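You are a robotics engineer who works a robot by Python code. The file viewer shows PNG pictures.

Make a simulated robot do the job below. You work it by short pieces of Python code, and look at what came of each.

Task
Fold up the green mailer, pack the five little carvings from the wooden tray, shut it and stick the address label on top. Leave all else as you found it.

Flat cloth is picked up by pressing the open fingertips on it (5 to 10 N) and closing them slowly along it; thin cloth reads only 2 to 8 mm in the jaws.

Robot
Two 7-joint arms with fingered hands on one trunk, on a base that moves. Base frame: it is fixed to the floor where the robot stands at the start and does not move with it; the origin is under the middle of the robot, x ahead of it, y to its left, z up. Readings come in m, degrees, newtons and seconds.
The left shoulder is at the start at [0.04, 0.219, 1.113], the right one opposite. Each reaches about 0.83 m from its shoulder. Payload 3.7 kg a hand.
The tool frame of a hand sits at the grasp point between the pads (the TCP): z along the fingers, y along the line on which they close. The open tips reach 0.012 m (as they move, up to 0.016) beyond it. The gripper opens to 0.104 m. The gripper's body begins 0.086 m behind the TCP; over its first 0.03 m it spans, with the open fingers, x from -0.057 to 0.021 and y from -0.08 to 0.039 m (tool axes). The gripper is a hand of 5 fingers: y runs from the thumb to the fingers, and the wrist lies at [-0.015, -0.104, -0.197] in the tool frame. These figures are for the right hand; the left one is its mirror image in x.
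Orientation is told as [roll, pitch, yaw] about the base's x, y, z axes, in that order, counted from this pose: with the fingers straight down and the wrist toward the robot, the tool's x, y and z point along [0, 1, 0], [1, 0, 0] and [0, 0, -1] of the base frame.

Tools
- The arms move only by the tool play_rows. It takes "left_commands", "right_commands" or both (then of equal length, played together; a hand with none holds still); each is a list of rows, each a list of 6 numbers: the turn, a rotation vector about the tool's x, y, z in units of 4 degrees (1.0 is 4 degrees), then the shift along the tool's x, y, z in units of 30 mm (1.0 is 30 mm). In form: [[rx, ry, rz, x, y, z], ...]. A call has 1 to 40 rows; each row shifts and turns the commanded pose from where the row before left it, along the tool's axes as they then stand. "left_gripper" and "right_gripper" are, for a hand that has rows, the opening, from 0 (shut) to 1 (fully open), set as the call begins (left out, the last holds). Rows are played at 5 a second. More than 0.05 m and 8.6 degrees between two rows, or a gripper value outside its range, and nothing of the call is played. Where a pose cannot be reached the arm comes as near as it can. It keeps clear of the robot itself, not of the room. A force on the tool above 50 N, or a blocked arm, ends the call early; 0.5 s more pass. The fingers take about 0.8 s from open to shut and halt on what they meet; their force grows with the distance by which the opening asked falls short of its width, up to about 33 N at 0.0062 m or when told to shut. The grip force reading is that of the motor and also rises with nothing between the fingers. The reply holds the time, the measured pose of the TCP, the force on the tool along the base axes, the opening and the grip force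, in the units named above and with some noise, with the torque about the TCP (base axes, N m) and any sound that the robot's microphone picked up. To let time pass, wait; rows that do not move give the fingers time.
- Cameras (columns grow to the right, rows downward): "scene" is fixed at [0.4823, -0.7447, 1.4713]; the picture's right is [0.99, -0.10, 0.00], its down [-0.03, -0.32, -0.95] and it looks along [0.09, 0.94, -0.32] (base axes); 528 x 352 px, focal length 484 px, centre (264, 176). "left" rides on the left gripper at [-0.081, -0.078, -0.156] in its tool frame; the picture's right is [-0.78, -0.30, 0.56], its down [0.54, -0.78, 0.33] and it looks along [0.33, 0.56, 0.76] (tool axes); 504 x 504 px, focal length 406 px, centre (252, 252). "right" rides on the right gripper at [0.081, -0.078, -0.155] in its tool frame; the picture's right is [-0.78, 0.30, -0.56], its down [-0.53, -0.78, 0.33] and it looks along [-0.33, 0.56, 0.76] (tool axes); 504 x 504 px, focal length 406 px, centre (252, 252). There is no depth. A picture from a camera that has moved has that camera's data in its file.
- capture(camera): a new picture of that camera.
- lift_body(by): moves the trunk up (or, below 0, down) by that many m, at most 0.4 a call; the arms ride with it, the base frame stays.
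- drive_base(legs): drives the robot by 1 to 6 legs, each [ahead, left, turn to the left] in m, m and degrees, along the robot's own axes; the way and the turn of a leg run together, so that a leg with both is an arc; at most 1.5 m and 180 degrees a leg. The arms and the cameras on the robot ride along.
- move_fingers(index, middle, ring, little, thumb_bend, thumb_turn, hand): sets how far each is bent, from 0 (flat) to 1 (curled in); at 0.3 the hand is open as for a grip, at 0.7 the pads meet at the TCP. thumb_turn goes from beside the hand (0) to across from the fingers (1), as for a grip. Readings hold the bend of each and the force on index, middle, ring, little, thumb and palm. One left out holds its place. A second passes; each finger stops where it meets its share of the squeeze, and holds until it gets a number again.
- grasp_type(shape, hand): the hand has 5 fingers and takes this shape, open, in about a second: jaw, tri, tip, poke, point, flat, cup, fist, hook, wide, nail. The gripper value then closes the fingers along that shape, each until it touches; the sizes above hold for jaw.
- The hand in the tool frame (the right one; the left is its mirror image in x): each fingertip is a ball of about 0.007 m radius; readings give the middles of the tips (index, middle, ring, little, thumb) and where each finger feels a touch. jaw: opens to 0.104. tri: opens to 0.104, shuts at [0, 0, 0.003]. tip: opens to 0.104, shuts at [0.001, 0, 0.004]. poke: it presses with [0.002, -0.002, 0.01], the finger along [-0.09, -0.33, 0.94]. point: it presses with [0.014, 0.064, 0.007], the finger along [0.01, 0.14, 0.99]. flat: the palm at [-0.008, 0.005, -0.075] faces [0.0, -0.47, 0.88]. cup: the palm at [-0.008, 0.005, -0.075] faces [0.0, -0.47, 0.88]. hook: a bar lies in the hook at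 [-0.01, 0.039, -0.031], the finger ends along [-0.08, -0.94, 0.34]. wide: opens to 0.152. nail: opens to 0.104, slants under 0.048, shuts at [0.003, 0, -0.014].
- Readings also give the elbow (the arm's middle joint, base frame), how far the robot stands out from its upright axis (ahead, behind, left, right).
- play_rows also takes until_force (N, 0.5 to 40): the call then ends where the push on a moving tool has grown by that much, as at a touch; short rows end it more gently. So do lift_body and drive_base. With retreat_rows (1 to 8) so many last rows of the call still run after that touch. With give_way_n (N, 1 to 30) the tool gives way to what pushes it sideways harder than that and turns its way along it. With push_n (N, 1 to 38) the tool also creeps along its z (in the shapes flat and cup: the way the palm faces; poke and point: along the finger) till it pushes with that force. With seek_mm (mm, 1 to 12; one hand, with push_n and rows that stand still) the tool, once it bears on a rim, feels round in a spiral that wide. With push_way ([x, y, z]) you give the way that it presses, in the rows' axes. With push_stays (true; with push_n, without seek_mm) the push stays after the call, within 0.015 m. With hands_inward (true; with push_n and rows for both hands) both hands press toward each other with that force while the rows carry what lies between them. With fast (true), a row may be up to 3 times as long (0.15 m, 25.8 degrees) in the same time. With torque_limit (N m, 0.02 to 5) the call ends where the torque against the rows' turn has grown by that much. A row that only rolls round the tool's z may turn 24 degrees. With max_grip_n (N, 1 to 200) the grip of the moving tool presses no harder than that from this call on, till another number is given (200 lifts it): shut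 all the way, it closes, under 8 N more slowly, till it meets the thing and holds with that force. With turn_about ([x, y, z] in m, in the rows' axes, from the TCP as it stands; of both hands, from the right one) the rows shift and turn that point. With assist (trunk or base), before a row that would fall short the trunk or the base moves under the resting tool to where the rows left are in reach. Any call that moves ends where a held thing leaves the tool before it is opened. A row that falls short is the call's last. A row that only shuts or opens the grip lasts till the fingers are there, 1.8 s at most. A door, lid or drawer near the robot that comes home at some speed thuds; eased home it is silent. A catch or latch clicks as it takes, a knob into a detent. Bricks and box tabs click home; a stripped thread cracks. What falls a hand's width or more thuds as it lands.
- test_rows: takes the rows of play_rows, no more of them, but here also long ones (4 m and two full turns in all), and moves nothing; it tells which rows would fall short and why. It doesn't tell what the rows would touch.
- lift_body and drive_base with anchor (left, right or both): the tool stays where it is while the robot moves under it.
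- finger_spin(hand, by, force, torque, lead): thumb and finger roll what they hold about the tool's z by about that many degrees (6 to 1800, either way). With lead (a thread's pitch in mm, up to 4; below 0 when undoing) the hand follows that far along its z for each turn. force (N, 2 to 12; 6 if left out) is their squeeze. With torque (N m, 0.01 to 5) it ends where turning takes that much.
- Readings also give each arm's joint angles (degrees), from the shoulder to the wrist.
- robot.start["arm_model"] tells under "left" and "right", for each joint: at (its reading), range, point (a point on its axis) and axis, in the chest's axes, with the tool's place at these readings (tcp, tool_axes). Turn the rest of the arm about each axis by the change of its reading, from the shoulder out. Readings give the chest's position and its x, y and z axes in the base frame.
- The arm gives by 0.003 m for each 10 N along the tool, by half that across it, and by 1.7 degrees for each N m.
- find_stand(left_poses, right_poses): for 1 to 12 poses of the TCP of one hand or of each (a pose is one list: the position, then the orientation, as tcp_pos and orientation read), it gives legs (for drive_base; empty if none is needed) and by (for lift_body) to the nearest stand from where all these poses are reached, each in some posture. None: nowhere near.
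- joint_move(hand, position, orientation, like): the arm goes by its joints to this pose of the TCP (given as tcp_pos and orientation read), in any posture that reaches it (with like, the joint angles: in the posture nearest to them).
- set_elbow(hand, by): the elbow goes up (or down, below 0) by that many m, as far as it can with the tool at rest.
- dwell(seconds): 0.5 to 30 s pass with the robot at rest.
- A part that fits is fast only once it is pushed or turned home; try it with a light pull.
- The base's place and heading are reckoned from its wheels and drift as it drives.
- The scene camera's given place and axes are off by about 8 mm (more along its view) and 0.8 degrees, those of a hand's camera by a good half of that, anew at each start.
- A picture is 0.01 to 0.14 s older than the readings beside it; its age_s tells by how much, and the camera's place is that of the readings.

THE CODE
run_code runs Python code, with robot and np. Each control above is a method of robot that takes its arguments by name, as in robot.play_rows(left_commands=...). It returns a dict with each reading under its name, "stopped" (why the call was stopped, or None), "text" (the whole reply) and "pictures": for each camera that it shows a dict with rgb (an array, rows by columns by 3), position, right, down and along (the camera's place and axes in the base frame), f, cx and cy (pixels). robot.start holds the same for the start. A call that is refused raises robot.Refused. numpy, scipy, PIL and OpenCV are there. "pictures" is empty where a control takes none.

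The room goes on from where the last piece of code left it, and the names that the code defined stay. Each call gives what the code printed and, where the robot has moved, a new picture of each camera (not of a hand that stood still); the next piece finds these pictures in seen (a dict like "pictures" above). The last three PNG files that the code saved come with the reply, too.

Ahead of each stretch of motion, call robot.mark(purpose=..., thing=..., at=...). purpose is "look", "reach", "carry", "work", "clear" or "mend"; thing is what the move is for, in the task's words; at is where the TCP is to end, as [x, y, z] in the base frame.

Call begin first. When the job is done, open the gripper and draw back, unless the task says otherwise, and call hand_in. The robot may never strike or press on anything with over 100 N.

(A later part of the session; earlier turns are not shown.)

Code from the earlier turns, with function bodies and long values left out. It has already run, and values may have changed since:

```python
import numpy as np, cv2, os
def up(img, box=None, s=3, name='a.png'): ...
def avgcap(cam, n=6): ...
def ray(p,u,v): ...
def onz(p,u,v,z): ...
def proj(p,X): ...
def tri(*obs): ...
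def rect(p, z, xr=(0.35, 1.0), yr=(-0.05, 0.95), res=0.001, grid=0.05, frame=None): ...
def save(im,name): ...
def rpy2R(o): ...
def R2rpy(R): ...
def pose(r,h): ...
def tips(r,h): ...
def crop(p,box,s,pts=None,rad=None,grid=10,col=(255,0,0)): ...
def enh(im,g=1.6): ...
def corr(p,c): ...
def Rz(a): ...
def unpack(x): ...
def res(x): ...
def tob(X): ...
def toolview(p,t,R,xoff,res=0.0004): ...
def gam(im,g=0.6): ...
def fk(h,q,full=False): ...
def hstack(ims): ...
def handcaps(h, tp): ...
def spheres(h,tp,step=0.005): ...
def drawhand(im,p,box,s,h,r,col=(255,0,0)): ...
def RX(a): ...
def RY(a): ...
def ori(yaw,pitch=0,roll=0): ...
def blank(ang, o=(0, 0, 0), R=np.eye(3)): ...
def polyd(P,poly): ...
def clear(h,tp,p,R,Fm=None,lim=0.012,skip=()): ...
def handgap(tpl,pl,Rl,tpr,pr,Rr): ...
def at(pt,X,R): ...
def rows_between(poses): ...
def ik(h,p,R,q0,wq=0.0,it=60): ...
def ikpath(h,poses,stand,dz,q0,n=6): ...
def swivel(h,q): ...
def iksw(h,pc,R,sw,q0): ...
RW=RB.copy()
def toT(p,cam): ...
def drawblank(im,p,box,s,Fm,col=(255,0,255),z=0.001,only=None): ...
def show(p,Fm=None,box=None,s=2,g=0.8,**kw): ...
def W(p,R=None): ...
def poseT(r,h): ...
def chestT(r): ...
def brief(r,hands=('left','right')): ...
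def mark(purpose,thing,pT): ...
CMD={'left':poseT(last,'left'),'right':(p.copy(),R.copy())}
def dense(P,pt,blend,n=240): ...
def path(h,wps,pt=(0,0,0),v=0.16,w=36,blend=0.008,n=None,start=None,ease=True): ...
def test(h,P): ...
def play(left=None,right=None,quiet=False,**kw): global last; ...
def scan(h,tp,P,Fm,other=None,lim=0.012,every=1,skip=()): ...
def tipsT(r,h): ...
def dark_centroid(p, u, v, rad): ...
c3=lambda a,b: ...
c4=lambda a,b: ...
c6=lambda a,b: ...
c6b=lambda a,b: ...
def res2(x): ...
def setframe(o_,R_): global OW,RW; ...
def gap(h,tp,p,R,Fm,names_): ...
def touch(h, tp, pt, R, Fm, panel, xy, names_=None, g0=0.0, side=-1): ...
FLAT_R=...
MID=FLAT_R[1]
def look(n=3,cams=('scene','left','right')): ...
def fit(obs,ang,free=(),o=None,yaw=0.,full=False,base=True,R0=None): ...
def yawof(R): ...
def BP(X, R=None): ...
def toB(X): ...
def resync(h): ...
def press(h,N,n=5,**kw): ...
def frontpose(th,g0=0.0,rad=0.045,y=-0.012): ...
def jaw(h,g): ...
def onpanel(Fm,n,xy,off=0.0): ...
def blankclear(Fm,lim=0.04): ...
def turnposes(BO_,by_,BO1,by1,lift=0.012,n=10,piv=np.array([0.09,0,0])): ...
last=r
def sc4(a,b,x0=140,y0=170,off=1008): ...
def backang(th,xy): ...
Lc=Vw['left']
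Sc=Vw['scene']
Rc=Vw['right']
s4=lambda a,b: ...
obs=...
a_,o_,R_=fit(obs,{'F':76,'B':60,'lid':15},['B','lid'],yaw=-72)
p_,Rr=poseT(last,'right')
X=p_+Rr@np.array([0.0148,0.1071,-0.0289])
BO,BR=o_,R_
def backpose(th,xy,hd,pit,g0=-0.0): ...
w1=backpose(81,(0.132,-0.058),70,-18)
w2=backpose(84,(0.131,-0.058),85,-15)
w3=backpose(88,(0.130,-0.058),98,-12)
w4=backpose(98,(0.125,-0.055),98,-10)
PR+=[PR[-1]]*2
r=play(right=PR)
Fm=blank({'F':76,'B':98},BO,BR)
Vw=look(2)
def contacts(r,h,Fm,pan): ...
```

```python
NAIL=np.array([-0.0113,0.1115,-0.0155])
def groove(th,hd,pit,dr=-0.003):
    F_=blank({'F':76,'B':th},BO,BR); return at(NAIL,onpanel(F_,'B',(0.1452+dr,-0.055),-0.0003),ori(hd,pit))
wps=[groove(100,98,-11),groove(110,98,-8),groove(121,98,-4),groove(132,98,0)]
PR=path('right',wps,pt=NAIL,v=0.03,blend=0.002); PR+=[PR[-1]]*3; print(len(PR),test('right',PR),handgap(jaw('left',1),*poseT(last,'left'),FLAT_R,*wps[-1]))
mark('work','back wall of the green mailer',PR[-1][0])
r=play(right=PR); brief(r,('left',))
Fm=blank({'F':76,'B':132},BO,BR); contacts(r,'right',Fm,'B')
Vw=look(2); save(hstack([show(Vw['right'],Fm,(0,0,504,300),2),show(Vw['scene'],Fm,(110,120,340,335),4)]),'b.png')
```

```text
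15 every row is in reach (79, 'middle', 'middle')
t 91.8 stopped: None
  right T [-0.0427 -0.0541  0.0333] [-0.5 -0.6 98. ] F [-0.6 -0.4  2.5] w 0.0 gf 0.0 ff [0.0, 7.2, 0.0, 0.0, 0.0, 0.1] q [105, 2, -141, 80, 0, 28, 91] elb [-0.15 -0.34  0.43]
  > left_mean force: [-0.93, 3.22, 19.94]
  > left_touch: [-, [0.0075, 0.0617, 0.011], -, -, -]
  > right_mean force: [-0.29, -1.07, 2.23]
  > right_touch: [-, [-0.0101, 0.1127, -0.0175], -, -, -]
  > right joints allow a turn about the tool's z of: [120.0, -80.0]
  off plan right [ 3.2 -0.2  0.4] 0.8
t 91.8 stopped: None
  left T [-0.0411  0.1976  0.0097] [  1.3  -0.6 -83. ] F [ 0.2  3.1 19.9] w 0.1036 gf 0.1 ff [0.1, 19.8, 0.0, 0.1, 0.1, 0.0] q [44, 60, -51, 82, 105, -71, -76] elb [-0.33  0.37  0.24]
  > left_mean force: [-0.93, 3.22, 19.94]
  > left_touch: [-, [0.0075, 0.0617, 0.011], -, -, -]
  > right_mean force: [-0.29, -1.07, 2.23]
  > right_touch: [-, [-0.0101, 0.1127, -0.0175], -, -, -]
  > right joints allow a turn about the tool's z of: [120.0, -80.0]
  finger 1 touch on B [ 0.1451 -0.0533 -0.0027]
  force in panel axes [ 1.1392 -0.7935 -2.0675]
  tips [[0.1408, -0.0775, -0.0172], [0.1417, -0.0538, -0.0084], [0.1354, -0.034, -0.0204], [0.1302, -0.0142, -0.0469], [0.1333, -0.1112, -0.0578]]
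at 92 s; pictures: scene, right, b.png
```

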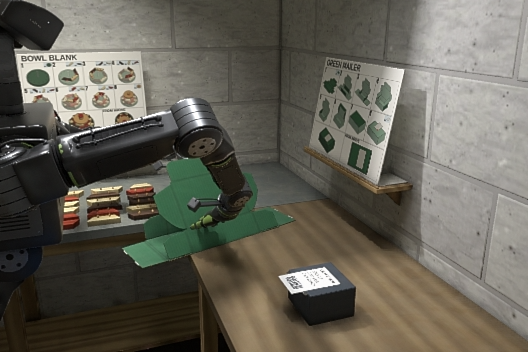

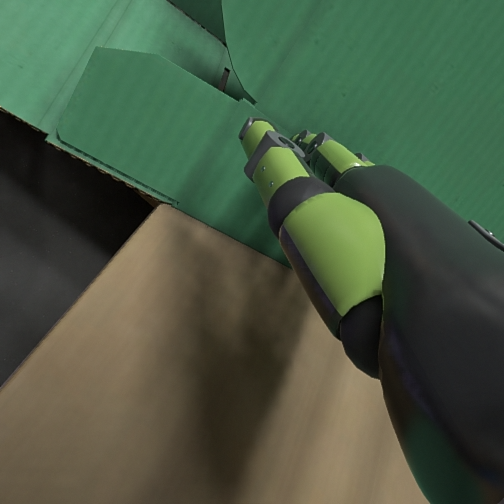

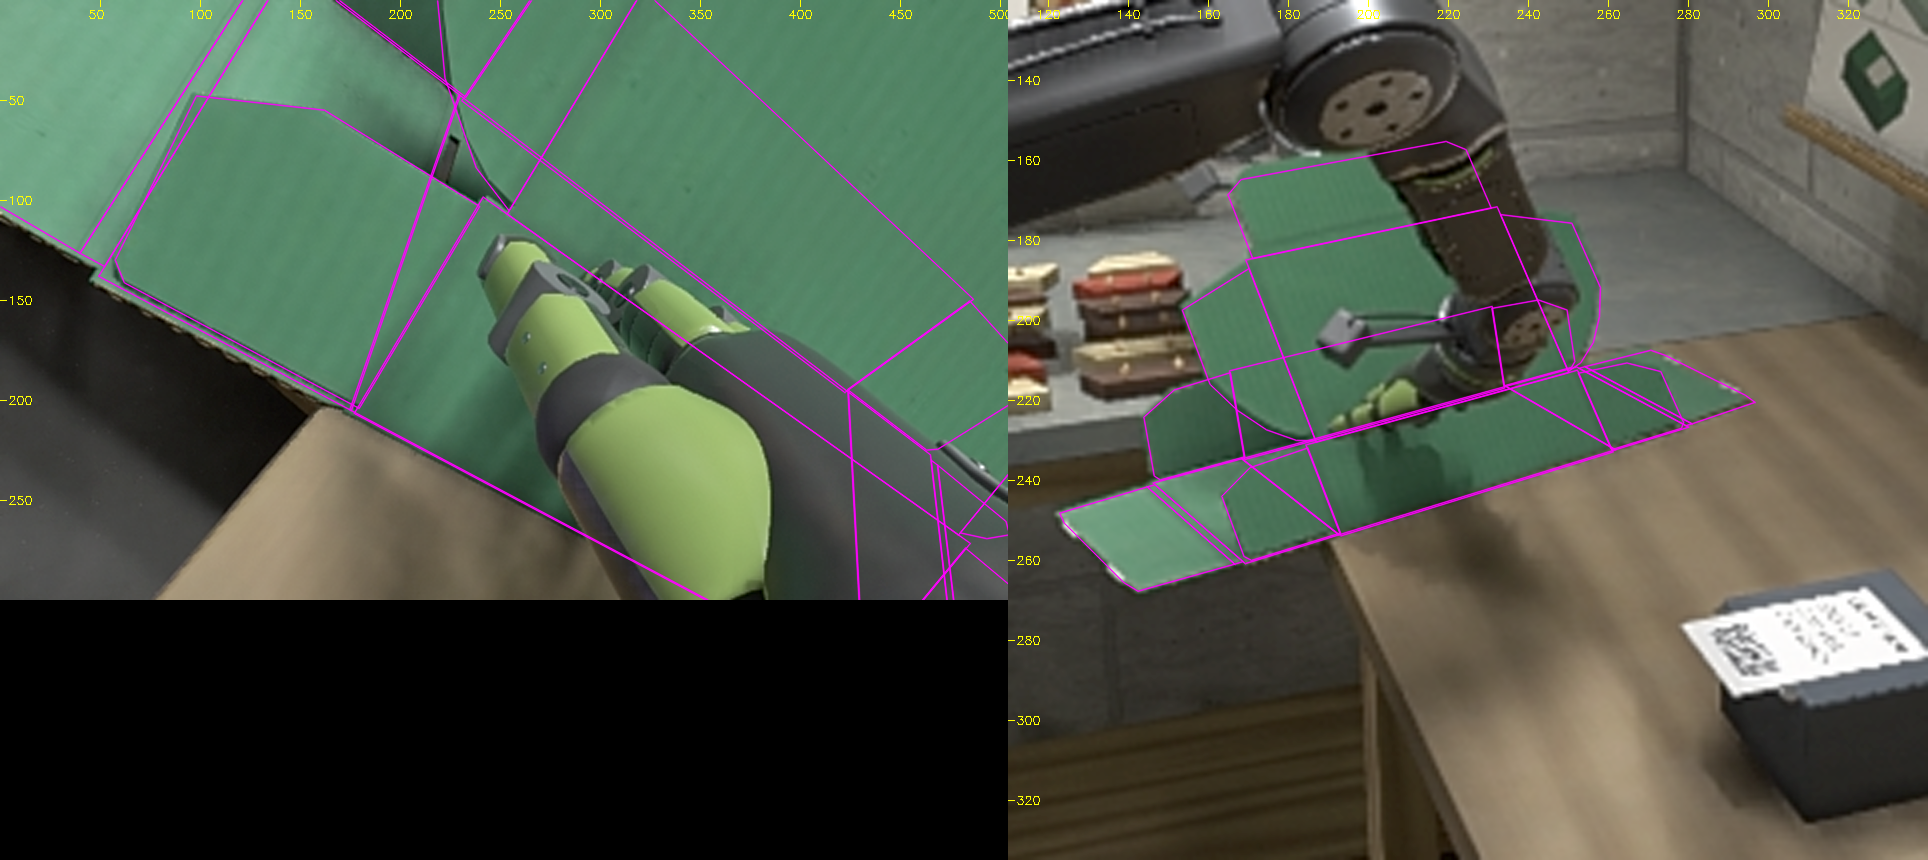

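```python
PR=path('right',[groove(138,98,1),groove(146,98,2)],pt=NAIL,v=0.012,blend=0.002,ease=False); print(len(PR))
mark('work','back wall of the green mailer',PR[-1][0])
r=play(right=PR,until_force=5); brief(r,('left',))
Fm=blank({'F':76,'B':140},BO,BR); contacts(r,'right',Fm,'B')
for i in range(3):
    r=robot.dwell(seconds=2.5); last=r; print(r['time'],(RW.T@np.array(r['right_mean force']))@Fm['B'][0], r['right_finger forces'])
Vw=look(2); save(hstack([show(Vw['right'],Fm,(0,0,504,300),2),show(Vw['scene'],Fm,(110,120,340,335),4)]),'b.png')
```

```text
8
t 93.8 stopped: stopped in row 7 (right hand): the force on the tool changed by as much as was asked; the commanded pose now lies on the row's line, as far along as the tool got
  right T [-0.0461 -0.047   0.0293] [-0.3  0.3 98. ] F [-0.1 -2.   4.6] w 0.0 gf 0.0 ff [0.1, 7.5, 0.1, 0.0, 0.1, 0.0] q [102, 3, -136, 78, -14, 28, 102] elb [-0.15 -0.34  0.41]
  > left_touch: [-, [0.0074, 0.0623, 0.0118], -, -, -]
  > right_touch: [-, [-0.0091, 0.1132, -0.0179], -, -, -]
  > right joints allow a turn about the tool's z of: [20.0, -70.0]
  > stopped in row 7 (right hand): the force on the tool changed by as much as was asked; the commanded pose now lies on the row's line, as far along as the tool got
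  off plan right [ 2.7 -2.8  4.7] 1.7
t 93.8 stopped: stopped in row 7 (right hand): the force on the tool changed by as much as was asked; the commanded pose now lies on the row's line, as far along as the tool got
  left T [-0.0406  0.1986  0.011 ] [  1.4  -0.7 -82.8] F [-0.1  3.4 21.2] w 0.1042 gf 0.2 ff [0.0, 21.3, 0.1, 0.1, 0.0, 0.0] q [44, 59, -51, 82, 105, -71, -76] elb [-0.33  0.36  0.24]
  > left_touch: [-, [0.0074, 0.0623, 0.0118], -, -, -]
  > right_touch: [-, [-0.0091, 0.1132, -0.0179], -, -, -]
  > right joints allow a turn about the tool's z of: [20.0, -70.0]
  > stopped in row 7 (right hand): the force on the tool changed by as much as was asked; the commanded pose now lies on the row's line, as far along as the tool got
  finger 1 touch on B [ 0.1472 -0.0553 -0.0025]
  force in panel axes [ 1.4816 -0.6718 -4.7617]
  tips [[0.1405, -0.0786, -0.0166], [0.1421, -0.0549, -0.0088], [0.1346, -0.0351, -0.019], [0.1261, -0.0152, -0.0444], [0.1281, -0.1122, -0.0562]]
96.3 [ 0.7299 -0.5803 -4.7266] [0.1, 5.8, 0.0, 0.1, 0.1, 0.0]
98.8 [ 1.3129 -0.4092 -4.603 ] [0.0, 5.8, 0.0, 0.0, 0.0, 0.1]
101.3 [ 1.9472 -0.5516 -4.6321] [0.1, 6.2, 0.1, 0.0, 0.0, 0.1]
at 101 s; pictures: scene, right, b.png
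```

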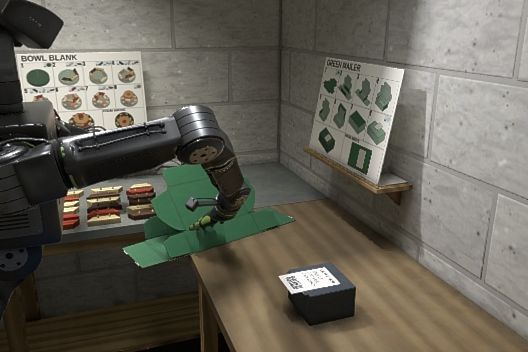

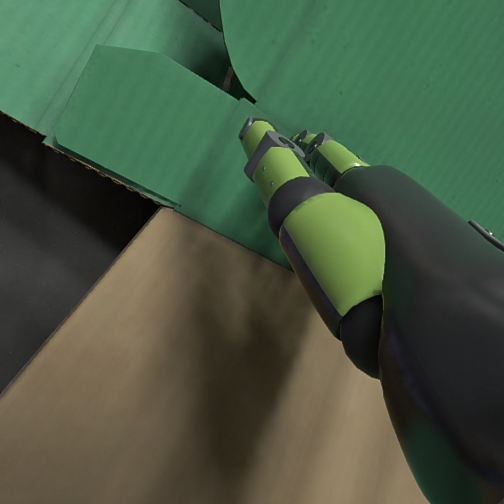

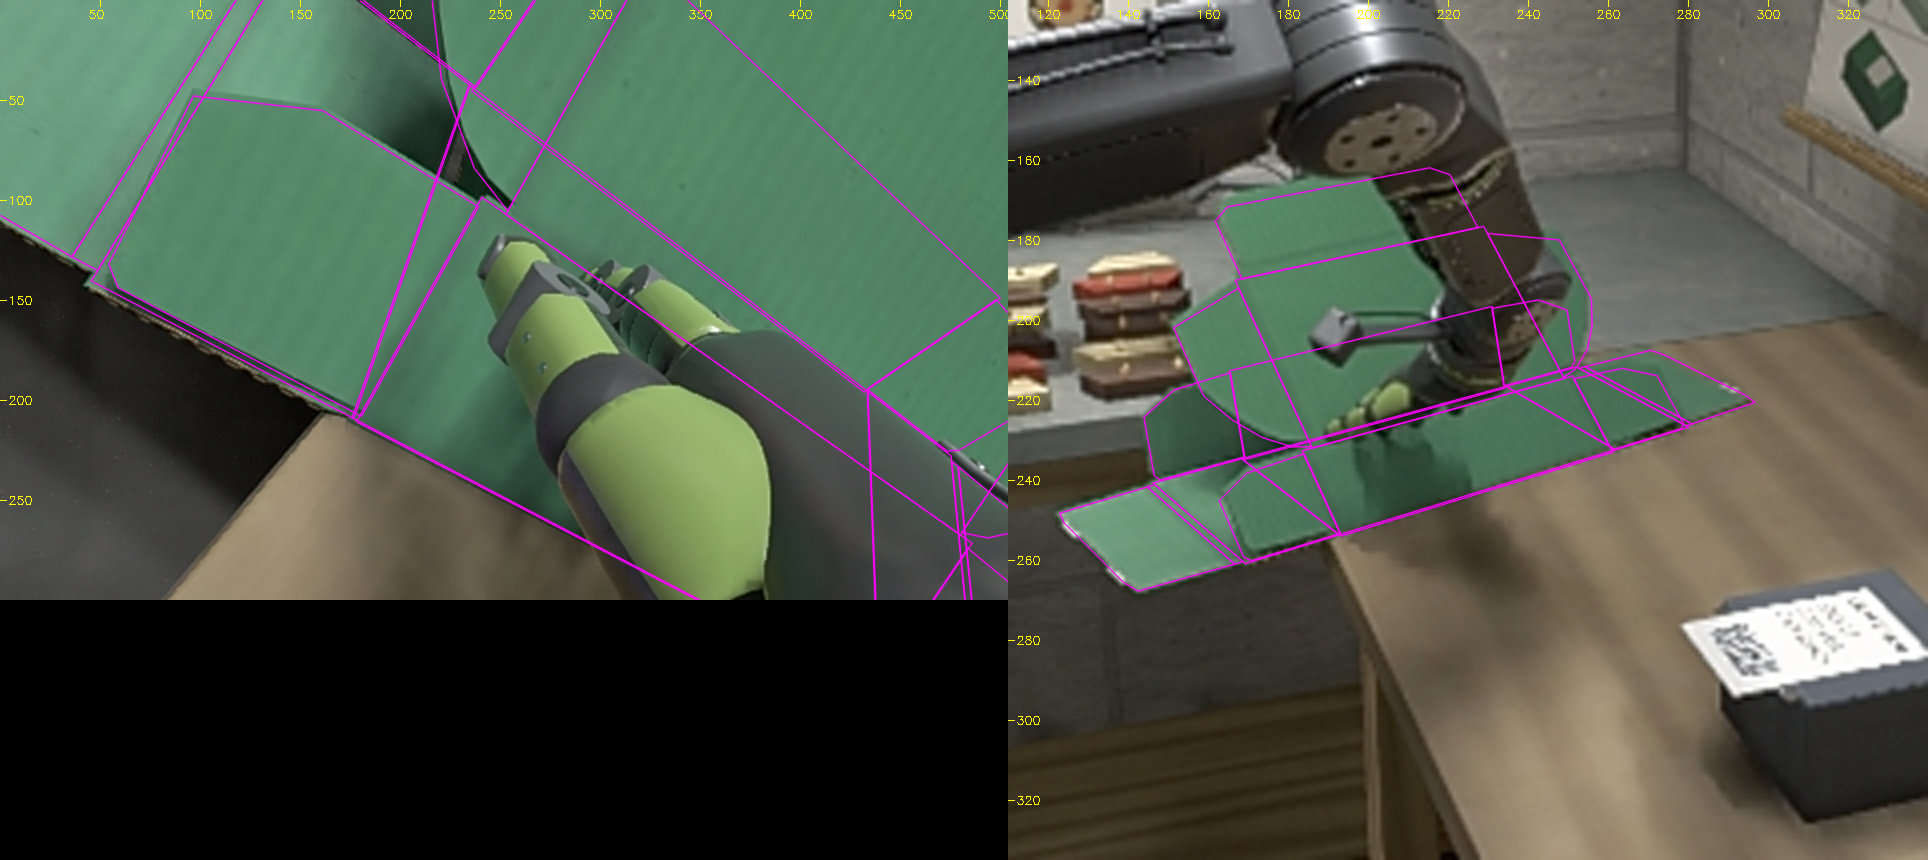

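```python
CMD['right']=(CMD['right'][0]+np.array([-0.001,0.001,-0.0015]),CMD['right'][1])
wps=[groove(t,98,p_,-0.001) for t,p_ in ((128,-1),(112,-7),(96,-12),(82,-16),(70,-19))]
F_=blank({'F':76,'B':64},BO,BR); wps.append(at(NAIL,onpanel(F_,'B',(0.141,-0.055),-0.010),ori(98,-20)))
PR=path('right',wps,pt=NAIL,v=0.045,blend=0.002); PR+=[PR[-1]]*2; print(len(PR),test('right',PR), clear('right',FLAT_R,*wps[-1],blank({'F':76,'B':72},BO,BR),0.03))
mark('clear','back wall of the green mailer',PR[-1][0])
r=play(right=PR); brief(r,('left',))
Fm=blank({'F':76,'B':73},BO,BR)
Vw=look(2); save(hstack([show(Vw['right'],Fm,(0,0,504,300),2),show(Vw['scene'],Fm,(110,120,340,335),4)]),'b.png')
```

```text
17 every row is in reach B:middle 18 lid:middle 19
t 104.7 stopped: None
  right T [-0.0234 -0.1252  0.002 ] [  0.1 -18.7  97.9] F [-0.  -0.6 -0.3] w 0.0 gf 0.2 ff [0.1, 0.0, 0.1, 0.0, 0.1, 0.0] q [81, 25, -117, 72, -16, 41, 80] elb [-0.17 -0.46  0.31]
  > left_mean force: [-1.56, 2.77, 20.32]
  > left_touch: [-, [0.0073, 0.0609, 0.0108], -, -, -]
  > right_mean force: [-0.28, -0.33, -0.1]
  > right joints allow a turn about the tool's z of: [240.0, -360.0]
  off plan right [ 1.1 -4.9  1.7] 1.3
t 104.7 stopped: None
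  left T [-0.0403  0.1976  0.0115] [  1.2  -0.7 -83.1] F [ 0.1  1.7 19.8] w 0.1041 gf 0.0 ff [0.0, 19.3, 0.0, 0.0, 0.1, 0.1] q [44, 60, -51, 82, 105, -71, -76] elb [-0.33  0.36  0.24]
  > left_mean force: [-1.56, 2.77, 20.32]
  > left_touch: [-, [0.0073, 0.0609, 0.0108], -, -, -]
  > right_mean force: [-0.28, -0.33, -0.1]
  > right joints allow a turn about the tool's z of: [240.0, -360.0]
at 105 s; pictures: scene, right, b.png
```

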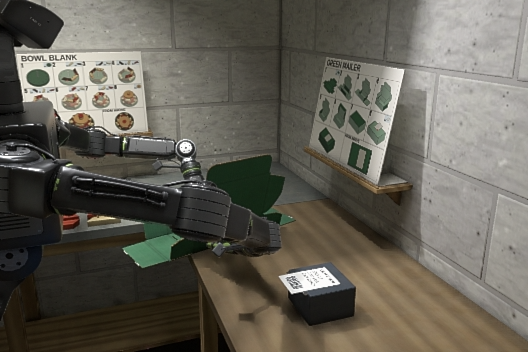

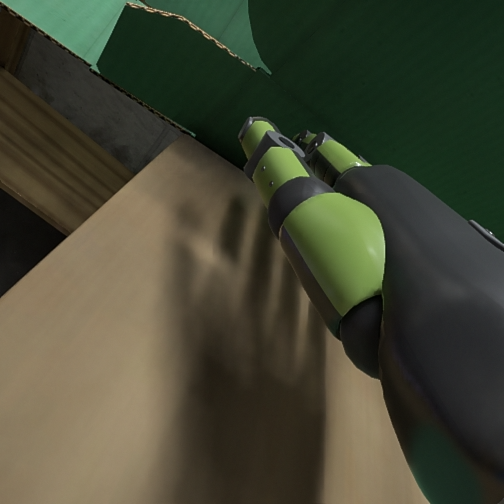

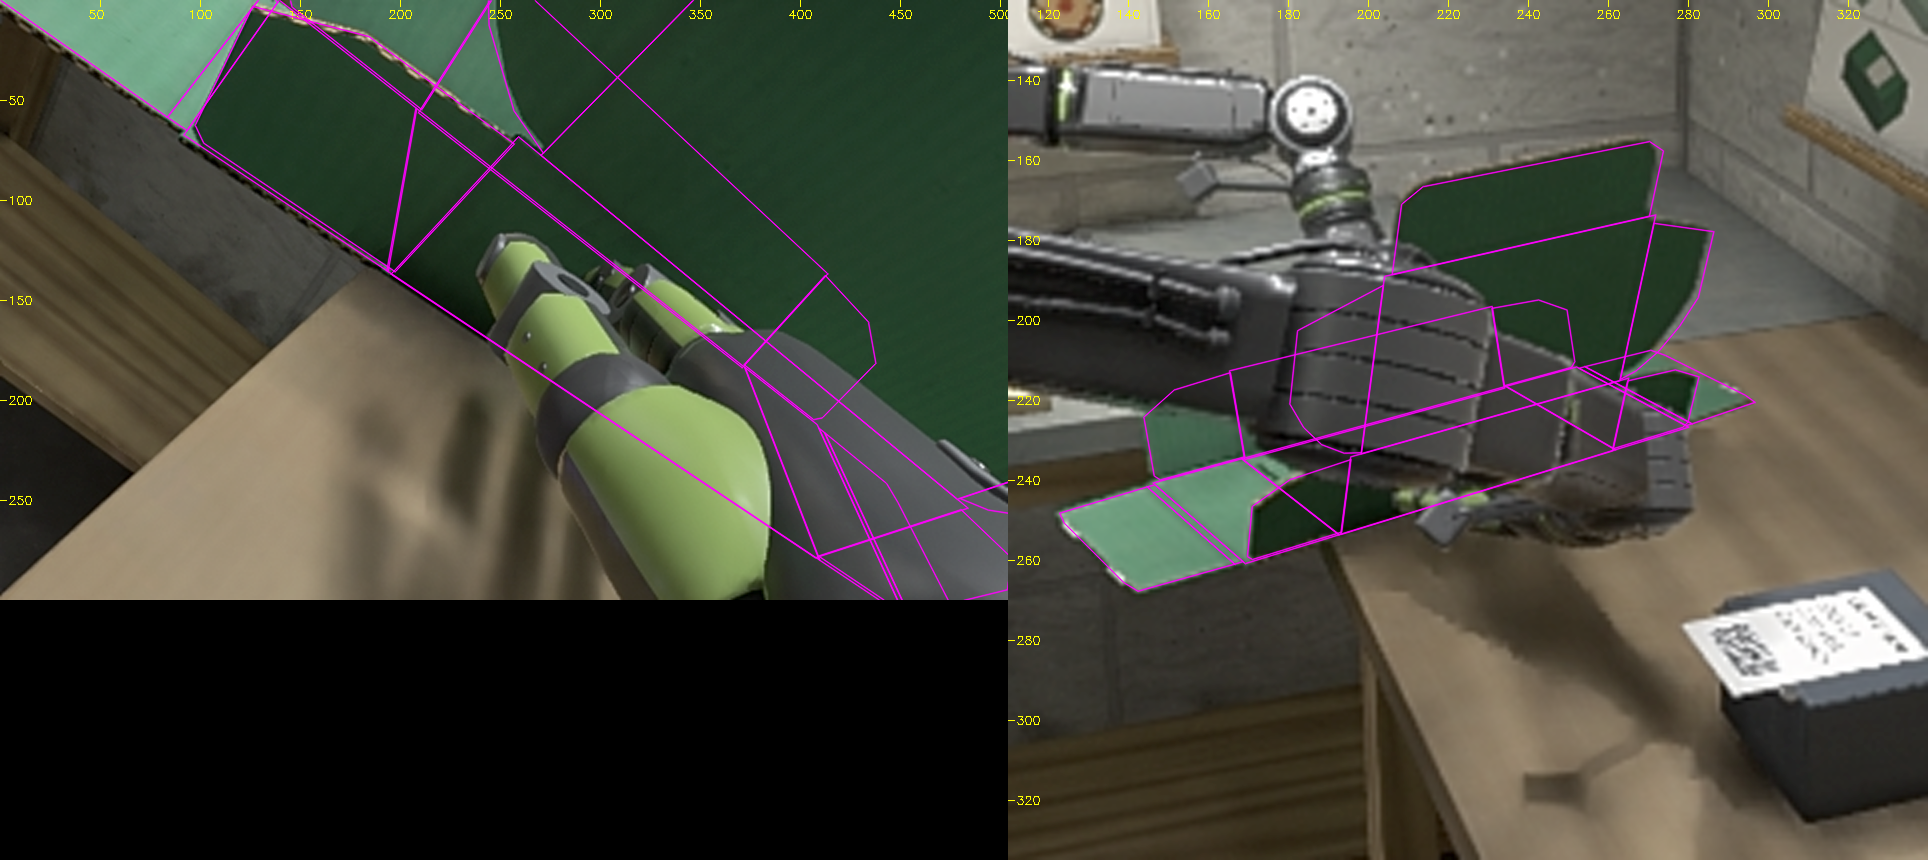

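```python
resync('right')
Rc=Vw['right']; Sc=Vw['scene']; Lc=look(2,('left',))['left']
ANG={'F':76,'B':73.5}
BO2=np.array([-0.015,0.03,-0.001]); BR2=Rz(-38)
def earang(A,ear,al,hh=0.036,e=0.05):
    a=dict(A); N=0.00098*min(al,65)/e; wall=ear[1]
    a[wall]=min(A[wall]+N*hh*np.cos(np.radians(al))/0.0035,91); a[ear]=al; return a
def earpose(h,tp,A,ear,al,hd,pit,o,R,g0=0.0,hh=0.036,e=0.05,roll=0):
    a=earang(A,ear,al,hh,e); F_=blank(a,o,R); sx=1 if ear[1]=='B' else -1; sy=1 if ear[2]=='L' else -1
    return touch(h,tp,tp[1],R@ori(hd,pit,roll),F_,ear,(sx*(0.076+hh),sy*(0.115+e)),[ear],g0),F_
hold4=at(jaw('left',1)[1],BO2+BR2@np.array([-0.012,0.06,0.009]),BR2@ori(0,2,0))
schB=[(0,115,0),(25,110,0),(50,103,2),(75,95,6),(100,85,10),(120,76,14),(136,70,16)]
schF=[(0,72,8),(25,76,8),(50,82,8),(75,90,10),(100,98,12),(120,105,14),(136,110,16)]
allp=[]
for ear,sch,A in (('eBR',schB,ANG),('eFR',schF,{**ANG,'eBR':71})):
    for al,hd,pit in sch:
        w_,F_=earpose('right',FLAT_R,A,ear,al,hd,pit,BO2,BR2); allp.append(w_)
        print(ear,al,(w_[0]+w_[1]@MID-BO2)@BR2,clear('right',FLAT_R,*w_,F_,0.02),'| L:',clear('left',jaw('left',1),*hold4,F_,0.012,('table','base')),handgap(jaw('left',1),*hold4,FLAT_R,*w_))
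cp,cR=chestT(last); q=np.array([55,35,-55,95,70,-65,-15.])
for w_ in allp[::2]+[allp[7]]:
    q,c,mg=iksw('right',cR.T@(w_[0]-cp),cR.T@w_[1],60,q); pts=fk('right',q,True)[2]; print(np.round(q),round(c,2),round(mg),'wrist chest',pts[5].round(2))
```

```text
eBR 0 [ 0.1122 -0.165   0.0268] eBR:index -0 | L: F:thumb 6 (228, 'index', 'middle')
eBR 25 [ 0.0802 -0.1686  0.0359] eBR:index 0 | L: F:thumb 6 (216, 'index', 'middle')
eBR 50 [ 0.0517 -0.1558  0.0409] eBR:index 0 | L: F:thumb 6 (194, 'index', 'middle')
eBR 75 [ 0.0391 -0.1357  0.0455] eBR:middle -0 DR:little 20 | L: F:thumb 6 (171, 'index', 'middle')
eBR 100 [ 0.0397 -0.1142  0.0504] eBR:middle -0 DR:little 16 | L: F:thumb 6 (149, 'index', 'index')
eBR 120 [ 0.0466 -0.0969  0.0516] B:little 20 eBR:middle 0 DR:little 16 | L: F:thumb 6 (130, 'index', 'index')
eBR 136 [ 0.0547 -0.0852  0.0504] B:little 16 lid:little 18 eBR:ring -0 DR:little 15 | L: F:thumb 6 (119, 'index', 'index')
eFR 0 [-0.112  -0.165   0.0281] eFR:ring -0 | L: F:thumb 6 (161, 'cam', 'index')
eFR 25 [-0.0806 -0.1696  0.0357] eFR:ring 0 | L: F:thumb 10 (166, 'cam', 'index')
eFR 50 [-0.0522 -0.1585  0.0395] eFR:ring 0 | L: F:thumb 11 (167, 'cam', 'index')
eFR 75 [-0.0372 -0.1358  0.0439] eFR:ring 0 | L: F:thumb 9 (158, 'cam', 'thumb')
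eFR 100 [-0.0375 -0.1142  0.0487] eFR:middle -0 eBR:little 12 | L: F:thumb 4 (141, 'index', 'middle')
eFR 120 [-0.0443 -0.0969  0.0503] eFR:middle -0 | L: F:thumb -0 (122, 'index', 'ring')
eFR 136 [-0.0523 -0.0855  0.0495] F:index 19 eFR:index -0 | L: F:thumb -2 (108, 'index', 'ring')
[ 36.  43. -44. 101.  77. -69. -40.] 0.0 43 wrist chest [ 0.43 -0.25 -0.15]
[ 34.  44. -50. 121.  58. -69.  -6.] 0.0 23 wrist chest [ 0.34 -0.19 -0.13]
[ 49.  31. -66. 122.  46. -85.  31.] 0.0 22 wrist chest [ 0.33 -0.09 -0.1 ]
[ 56.  20. -70. 113.  46. -94.  48.] 0.0 21 wrist chest [ 0.35 -0.03 -0.08]
[ 50.  21. -91. 140.  25. -99.  69.] 0.0 4 wrist chest [ 0.17 -0.05 -0.12]
[ 48.  29. -74. 131.  41. -87.  38.] 0.0 13 wrist chest [ 0.26 -0.07 -0.1 ]
[ 54.  23. -70. 118.  55. -86.  17.] 0.0 26 wrist chest [ 0.33 -0.05 -0.09]
[  52.   11.  -98.  137.   22. -104.   81.] 0.0 7 wrist chest [ 0.14 -0.02 -0.13]
at 105 s; pictures: none, as the robot has not moved
```

```python
obs=[(Lc,'base',(.0398,-.1116),dark_centroid(Lc,296,43,26))]
print([proj(Lc,onpanel(blank(ANG,BO,BR),'base',(.0398,-.1116),0.001))],obs[0][3])
Fm=blank(ANG,BO,BR)
Rpin=BR@ori(-3,ANG['F']-90); Ppin=onpanel(Fm,'F',(-0.076-0.041,0.0),0.003)
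pL,RL_=poseT(last,'left'); CMD['left']=(pL-[0,0,0.0075],BR@ori(-3,2,0) if False else CMD['left'][1])
print(R2rpy(CMD['left'][1]),R2rpy(RL_))
PL=path('left',[(CMD['left'][0]+[0,0,0.018],CMD['left'][1]),(Ppin,Rpin)],v=0.08,blend=0.004)
waitR=at(MID,(-0.03,-0.215,0.075),ori(80,-3))
PR=path('right',[at(MID,(-0.02,-0.10,0.055),ori(92,-14)),waitR],pt=MID,v=0.16,blend=0.01)
scan('left',jaw('left',1),PL[2:],Fm,None,0.006); scan('right',FLAT_R,PR[1:],Fm,None,0.03); print(test('left',PL),test('right',PR))
mark('reach','front wall of the green mailer',Ppin)
r=play(left=PL,right=PR)
```

```text
[array([296.4589,  44.9987])] (294.8027105206771, 47.46317763016927)
[  0.3      1.9    -83.1553] [  1.2     -0.7    -83.0553]
   row 0 base:middle 5 
every row is in reach every row is in reach
t 106.9 stopped: None
  left T [-0.0333  0.1853  0.0345] [ -0.3 -13.5 -76.7] F [-0.5  0.2 -0.4] w 0.1038 gf 0.0 ff [0.0, 0.0, 0.0, 0.0, 0.1, 0.0] q [39, 61, -45, 80, 118, -68, -79] elb [-0.34  0.37  0.24]
  right T [-0.0606 -0.3125  0.0541] [ 0.1 -2.8 79.9] F [-0.9  0.6  0.5] w 0.0 gf 0.0 ff [0.0, 0.0, 0.1, 0.0, 0.1, 0.1] q [106, 53, -134, 102, -41, 32, 110] elb [-0.26 -0.59  0.4 ]
  > left joints allow a turn about the tool's z of: [110.0, -50.0]
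  > right joints allow a turn about the tool's z of: [20.0, -320.0]
  off plan left [-3.4  1.5 -5. ] 0.6
  off plan right [-1.6  1.9  1.1] 0.2
at 107 s; pictures: scene, right, left
```

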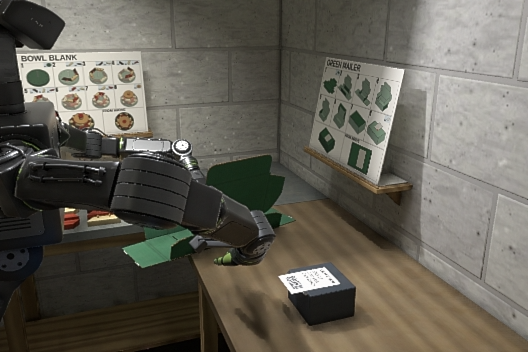

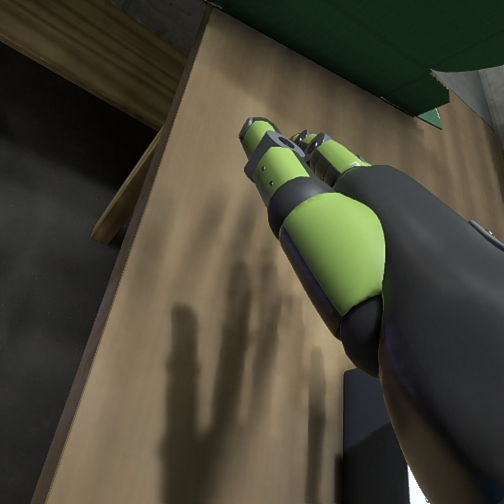

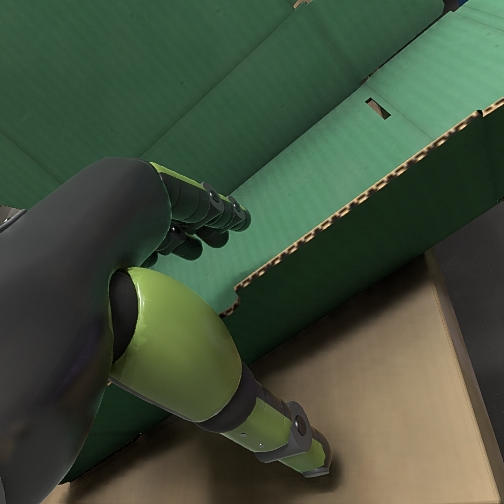

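```python
resync('left'); resync('right')
PL=path('left',[(Ppin,Rpin)],n=2)+[(Ppin,Rpin)]*10
r=play(left=PL,left_gripper=0.0,max_grip_n=20)
if r['left_grasp_force']<10: r=robot.dwell(seconds=1.0); last=r; brief(r,('left',))
Vw=look(3); Lc=Vw['left']; Sc=Vw['scene']
save(hstack([show(Lc,Fm,(150,0,504,350),3),show(Sc,Fm,(110,120,340,335),4)]),'a.png')
```

```text
t 109.8 stopped: None
  left T [-0.029   0.1838  0.039 ] [  0.2 -14.6 -76.8] F [-0.7 -0.6 -0.5] w 0.0567 gf 0.0 ff [0.0, 0.0, 0.1, 0.1, 0.0, 0.0] q [39, 60, -44, 80, 118, -68, -79] elb [-0.34  0.37  0.24]
  > left_mean force: [0.23, 0.28, -0.06]
  > right_mean force: [-0.03, -0.11, 0.04]
  > left joints allow a turn about the tool's z of: [110.0, -50.0]
  off plan left [ 0.9  0.  -0.5] 0.6
t 110.8 stopped: None
  left T [-0.0291  0.1837  0.039 ] [  0.2 -14.6 -76.8] F [-0.1  0.1  0.9] w 0.0443 gf 0.0 ff [0.1, 0.0, 0.1, 0.1, 0.0, 0.1] q [39, 60, -44, 80, 118, -68, -79] elb [-0.34  0.37  0.24]
  > left_mean force: [-0.22, 0.04, -0.16]
  > right_mean force: [-0.02, 0.09, -0.29]
at 112 s; pictures: scene, left, a.png
```

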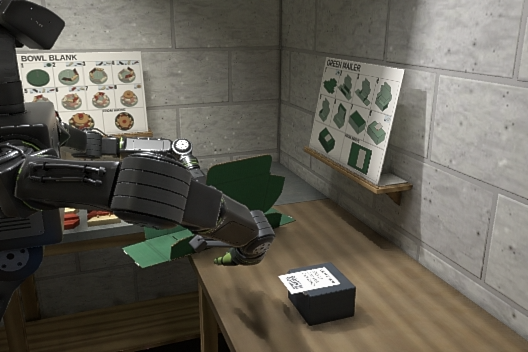

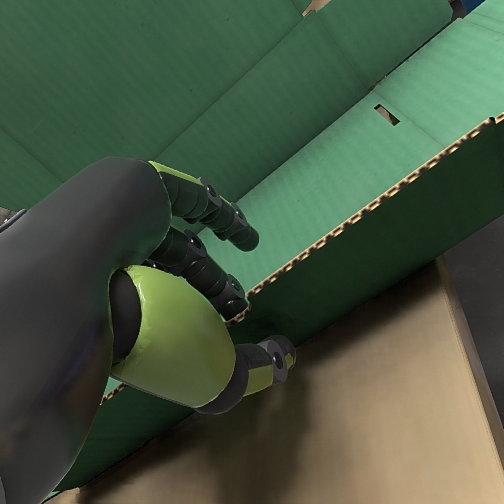

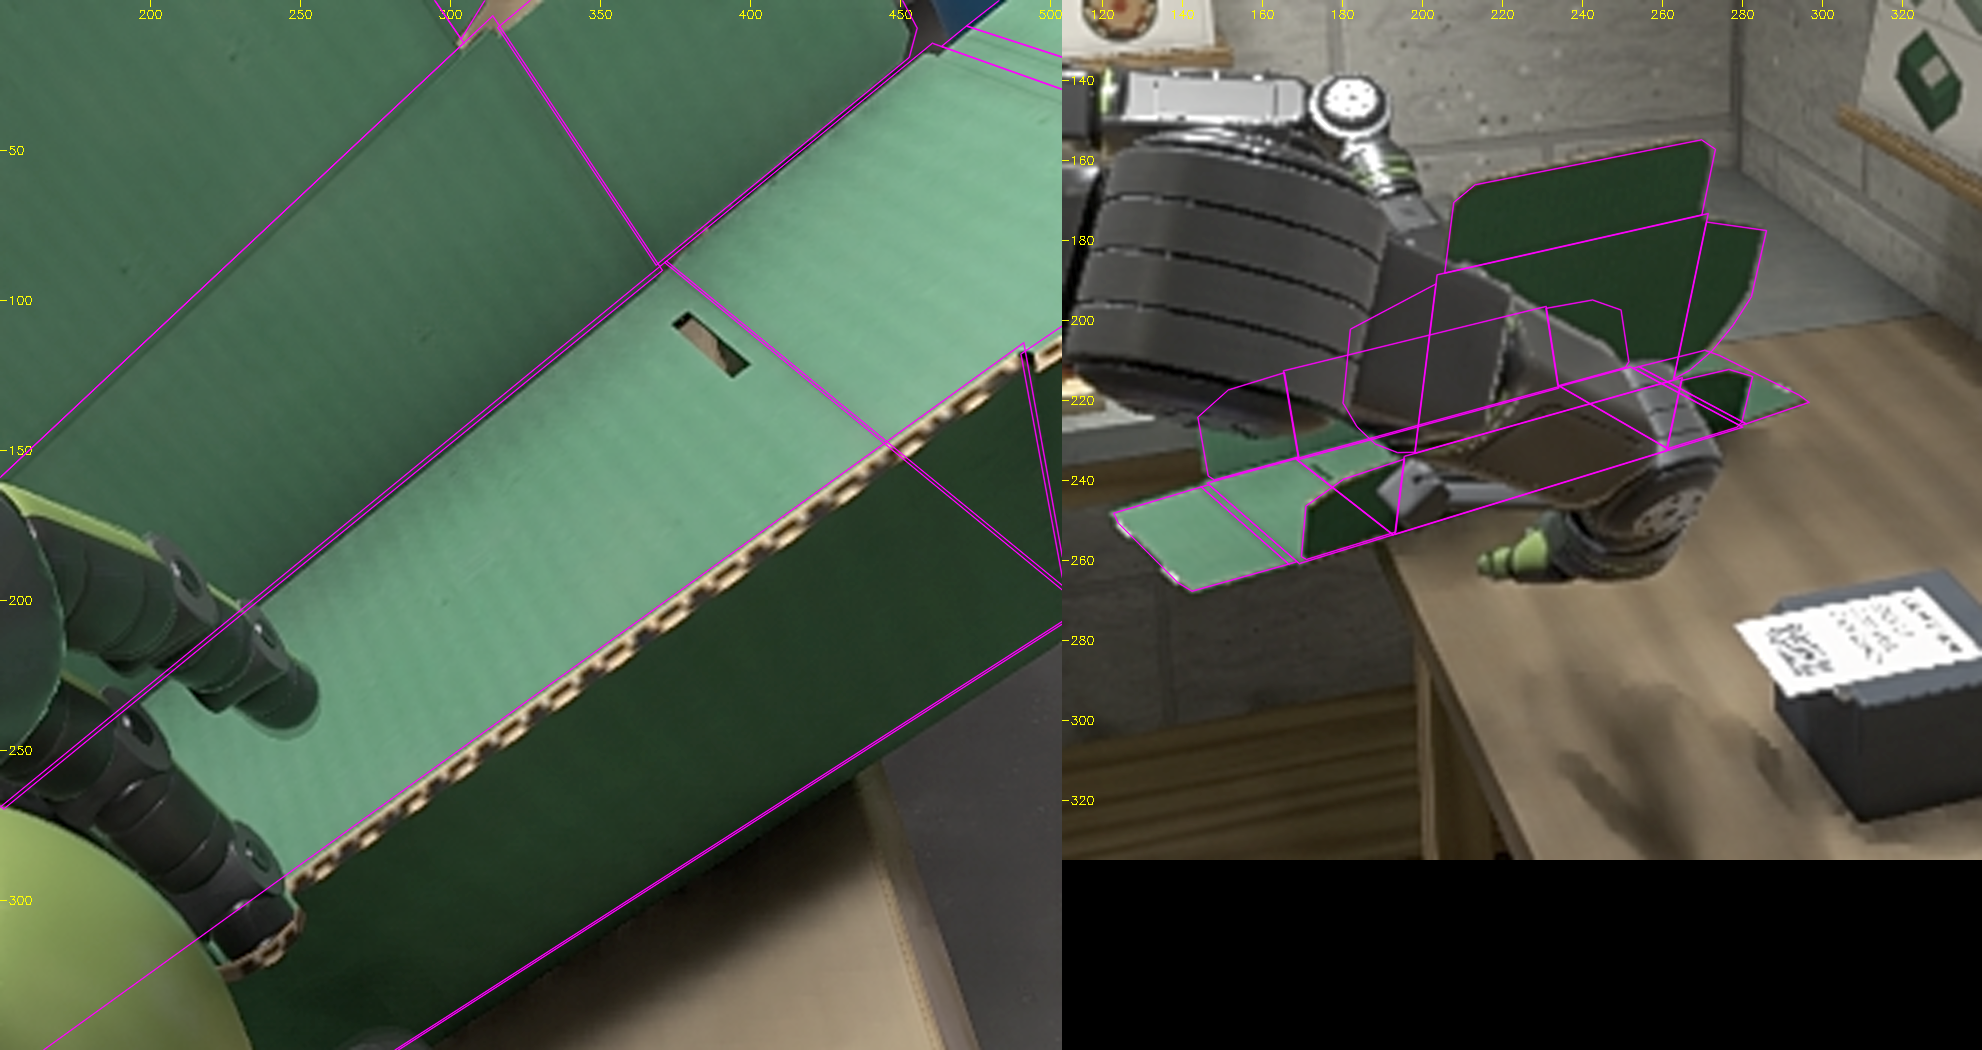

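```python
print(last['left_fingertips'],last['left_bend'])
r=robot.dwell(seconds=1.5); last=r; brief(r,('left',)); print(r['left_fingertips'],r['left_bend'])
```

```text
[[-0.006, 0.0511, 0.0056], [0.011, 0.0057, 0.0036], [0.0277, 0.018, 0.0011], [0.0433, 0.0196, -0.0104], [0.0001, -0.0284, 0.0027]] [0.34, 0.7, 0.62, 0.61, 0.55, 1.0]
t 113.3 stopped: None
  left T [-0.0291  0.1837  0.0391] [  0.2 -14.6 -76.8] F [-0.6 -0.2  0.2] w 0.0068 gf 0.1 ff [0.1, 0.1, 0.0, 0.1, 0.2, 0.1] q [39, 60, -44, 80, 118, -68, -79] elb [-0.34  0.37  0.24]
  > left_mean force: [-0.14, 0.11, 0.1]
  > right_mean force: [0.18, -0.06, -0.05]
[[-0.0057, 0.0162, 0.004], [0.0113, 0.0027, 0.0043], [0.0278, 0.0044, 0.0003], [0.0433, 0.005, -0.0125], [-0.0003, -0.0133, 0.0025]] [0.62, 0.71, 0.71, 0.71, 0.67, 1.0]
at 113 s; pictures: scene, left
```

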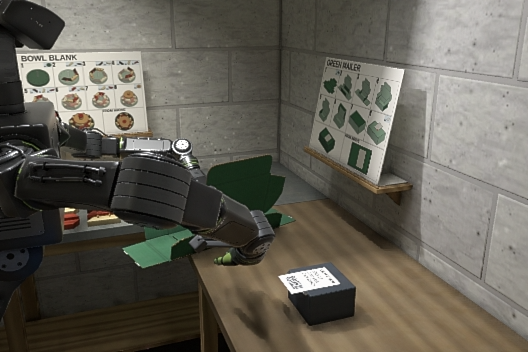

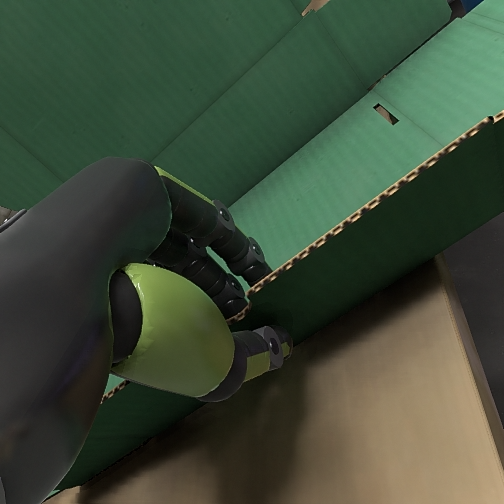

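```python
r=robot.dwell(seconds=1.0); last=r; brief(r,('left',)); print(r['left_fingertips'])
Vw=look(3); Lc=Vw['left']; Sc=Vw['scene']
save(hstack([show(Lc,Fm,(250,0,504,330),3),show(Sc,Fm,(110,120,340,335),4)]),'a.png')
```

```text
t 114.3 stopped: None
  left T [-0.0291  0.1839  0.0389] [  0.2 -14.6 -76.8] F [-0.5 -0.2 -0.3] w 0.0 gf 20.0 ff [4.8, 5.4, 0.1, 0.0, 10.6, 0.0] q [39, 60, -44, 80, 118, -68, -79] elb [-0.34  0.37  0.24]
  > left_mean force: [-0.37, 0.08, -0.04]
  > left_touch: [[-0.0061, -0.0003, 0.0033], [0.0108, -0.0018, 0.0039], -, -, [0.0001, -0.0038, 0.0029]]
  > right_mean force: [0.1, 0.06, -0.22]
[[-0.0064, 0.0045, 0.0027], [0.0115, 0.0029, 0.0043], [0.0278, 0.0044, 0.0003], [0.0433, 0.005, -0.0125], [-0.0002, -0.0095, 0.0027]]
at 114 s; pictures: scene, left, a.png
```

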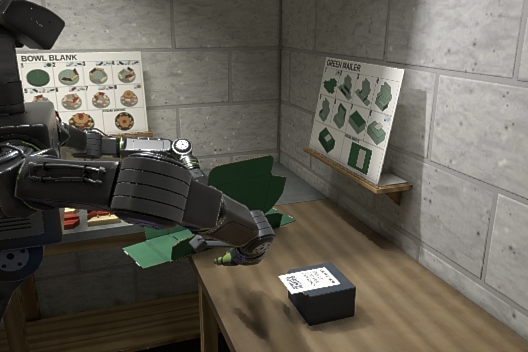

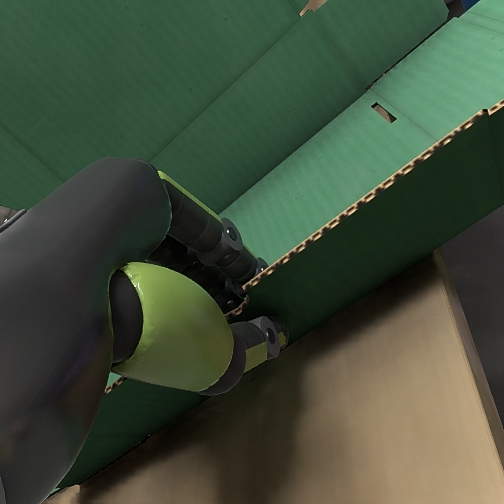

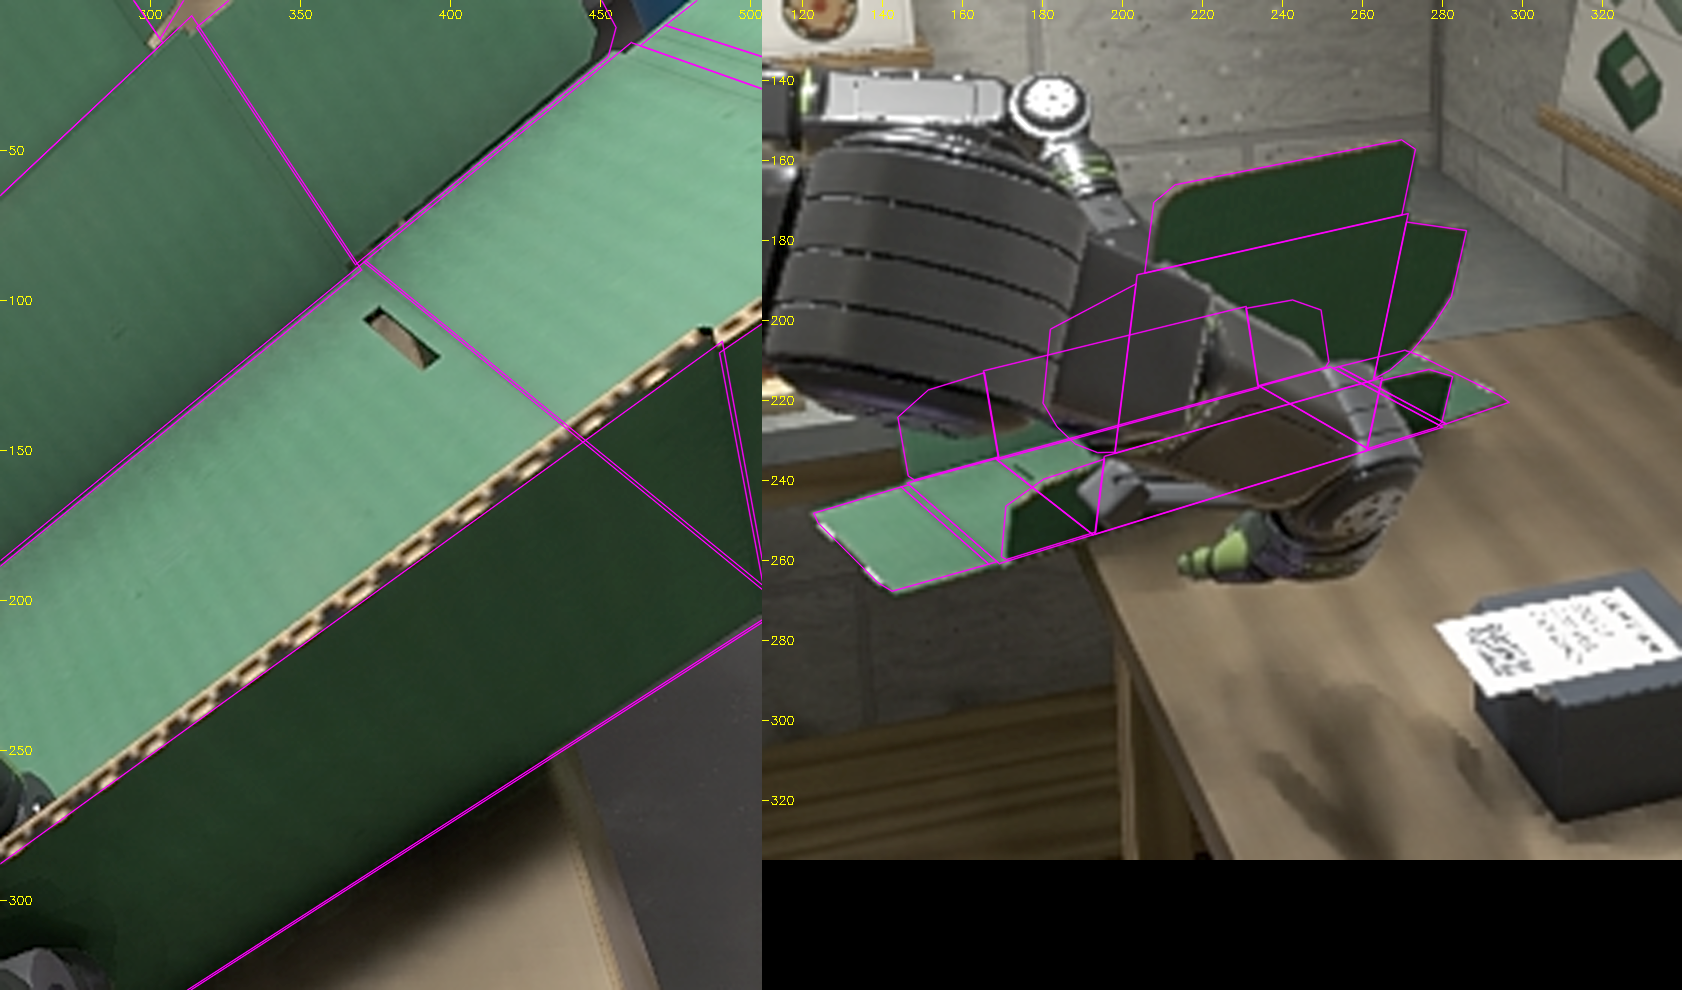

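```python
BO2=np.array([-0.015,0.02,-0.001]); BR2=Rz(-38); by=yawof(BR)+0.5; BR=Rz(by)
TP=turnposes(BO,by,BO2,-38,lift=0.007,n=8,piv=np.zeros(3)); rel=(BR.T@(CMD['left'][0]-BO),BR.T@CMD['left'][1])
for (o_,R_) in TP:
    F_=blank(ANG,o_,R_); c=blankclear(F_,0.04); d=clear('right',FLAT_R,*CMD['right'],F_,0.03,('table',))
    if c or d: print(o_,c,d)
PL=path('left',[(o_+R_@rel[0],R_@rel[1]) for o_,R_ in TP[1:]],v=0.1,w=28,blend=0.003); print(len(PL),test('left',PL))
mark('carry','green mailer',PL[-1][0])
r=play(left=PL); BO,BR=TP[-1]; Fm=blank(ANG,BO,BR)
Vw=look(3); save(hstack([show(Vw['left'],Fm,(200,0,504,330),3),show(Vw['right'],Fm,(0,0,504,300),2)]),'a.png')
```

```text
10 every row is in reach
t 116.7 stopped: None
  left T [-0.0804  0.0712  0.0399] [  0.1 -14.5 -41.7] F [-0.1  0.2 -0.4] w 0.0 gf 20.1 ff [12.6, 8.7, 0.6, 0.0, 19.9, 0.0] q [27, 69, -51, 123, 51, -32, 14] elb [-0.39  0.39  0.25]
  > left_touch: [[-0.0041, 0.0009, 0.0018], [0.0073, -0.0019, 0.0039], [0.0257, -0.0071, -0.0013], -, [0.0002, -0.0043, 0.0029]]
  > left joints allow a turn about the tool's z of: [200.0, -100.0]
  off plan left [-0.5 -0.5  0.4] 0.5
at 117 s; pictures: scene, left, a.png
```

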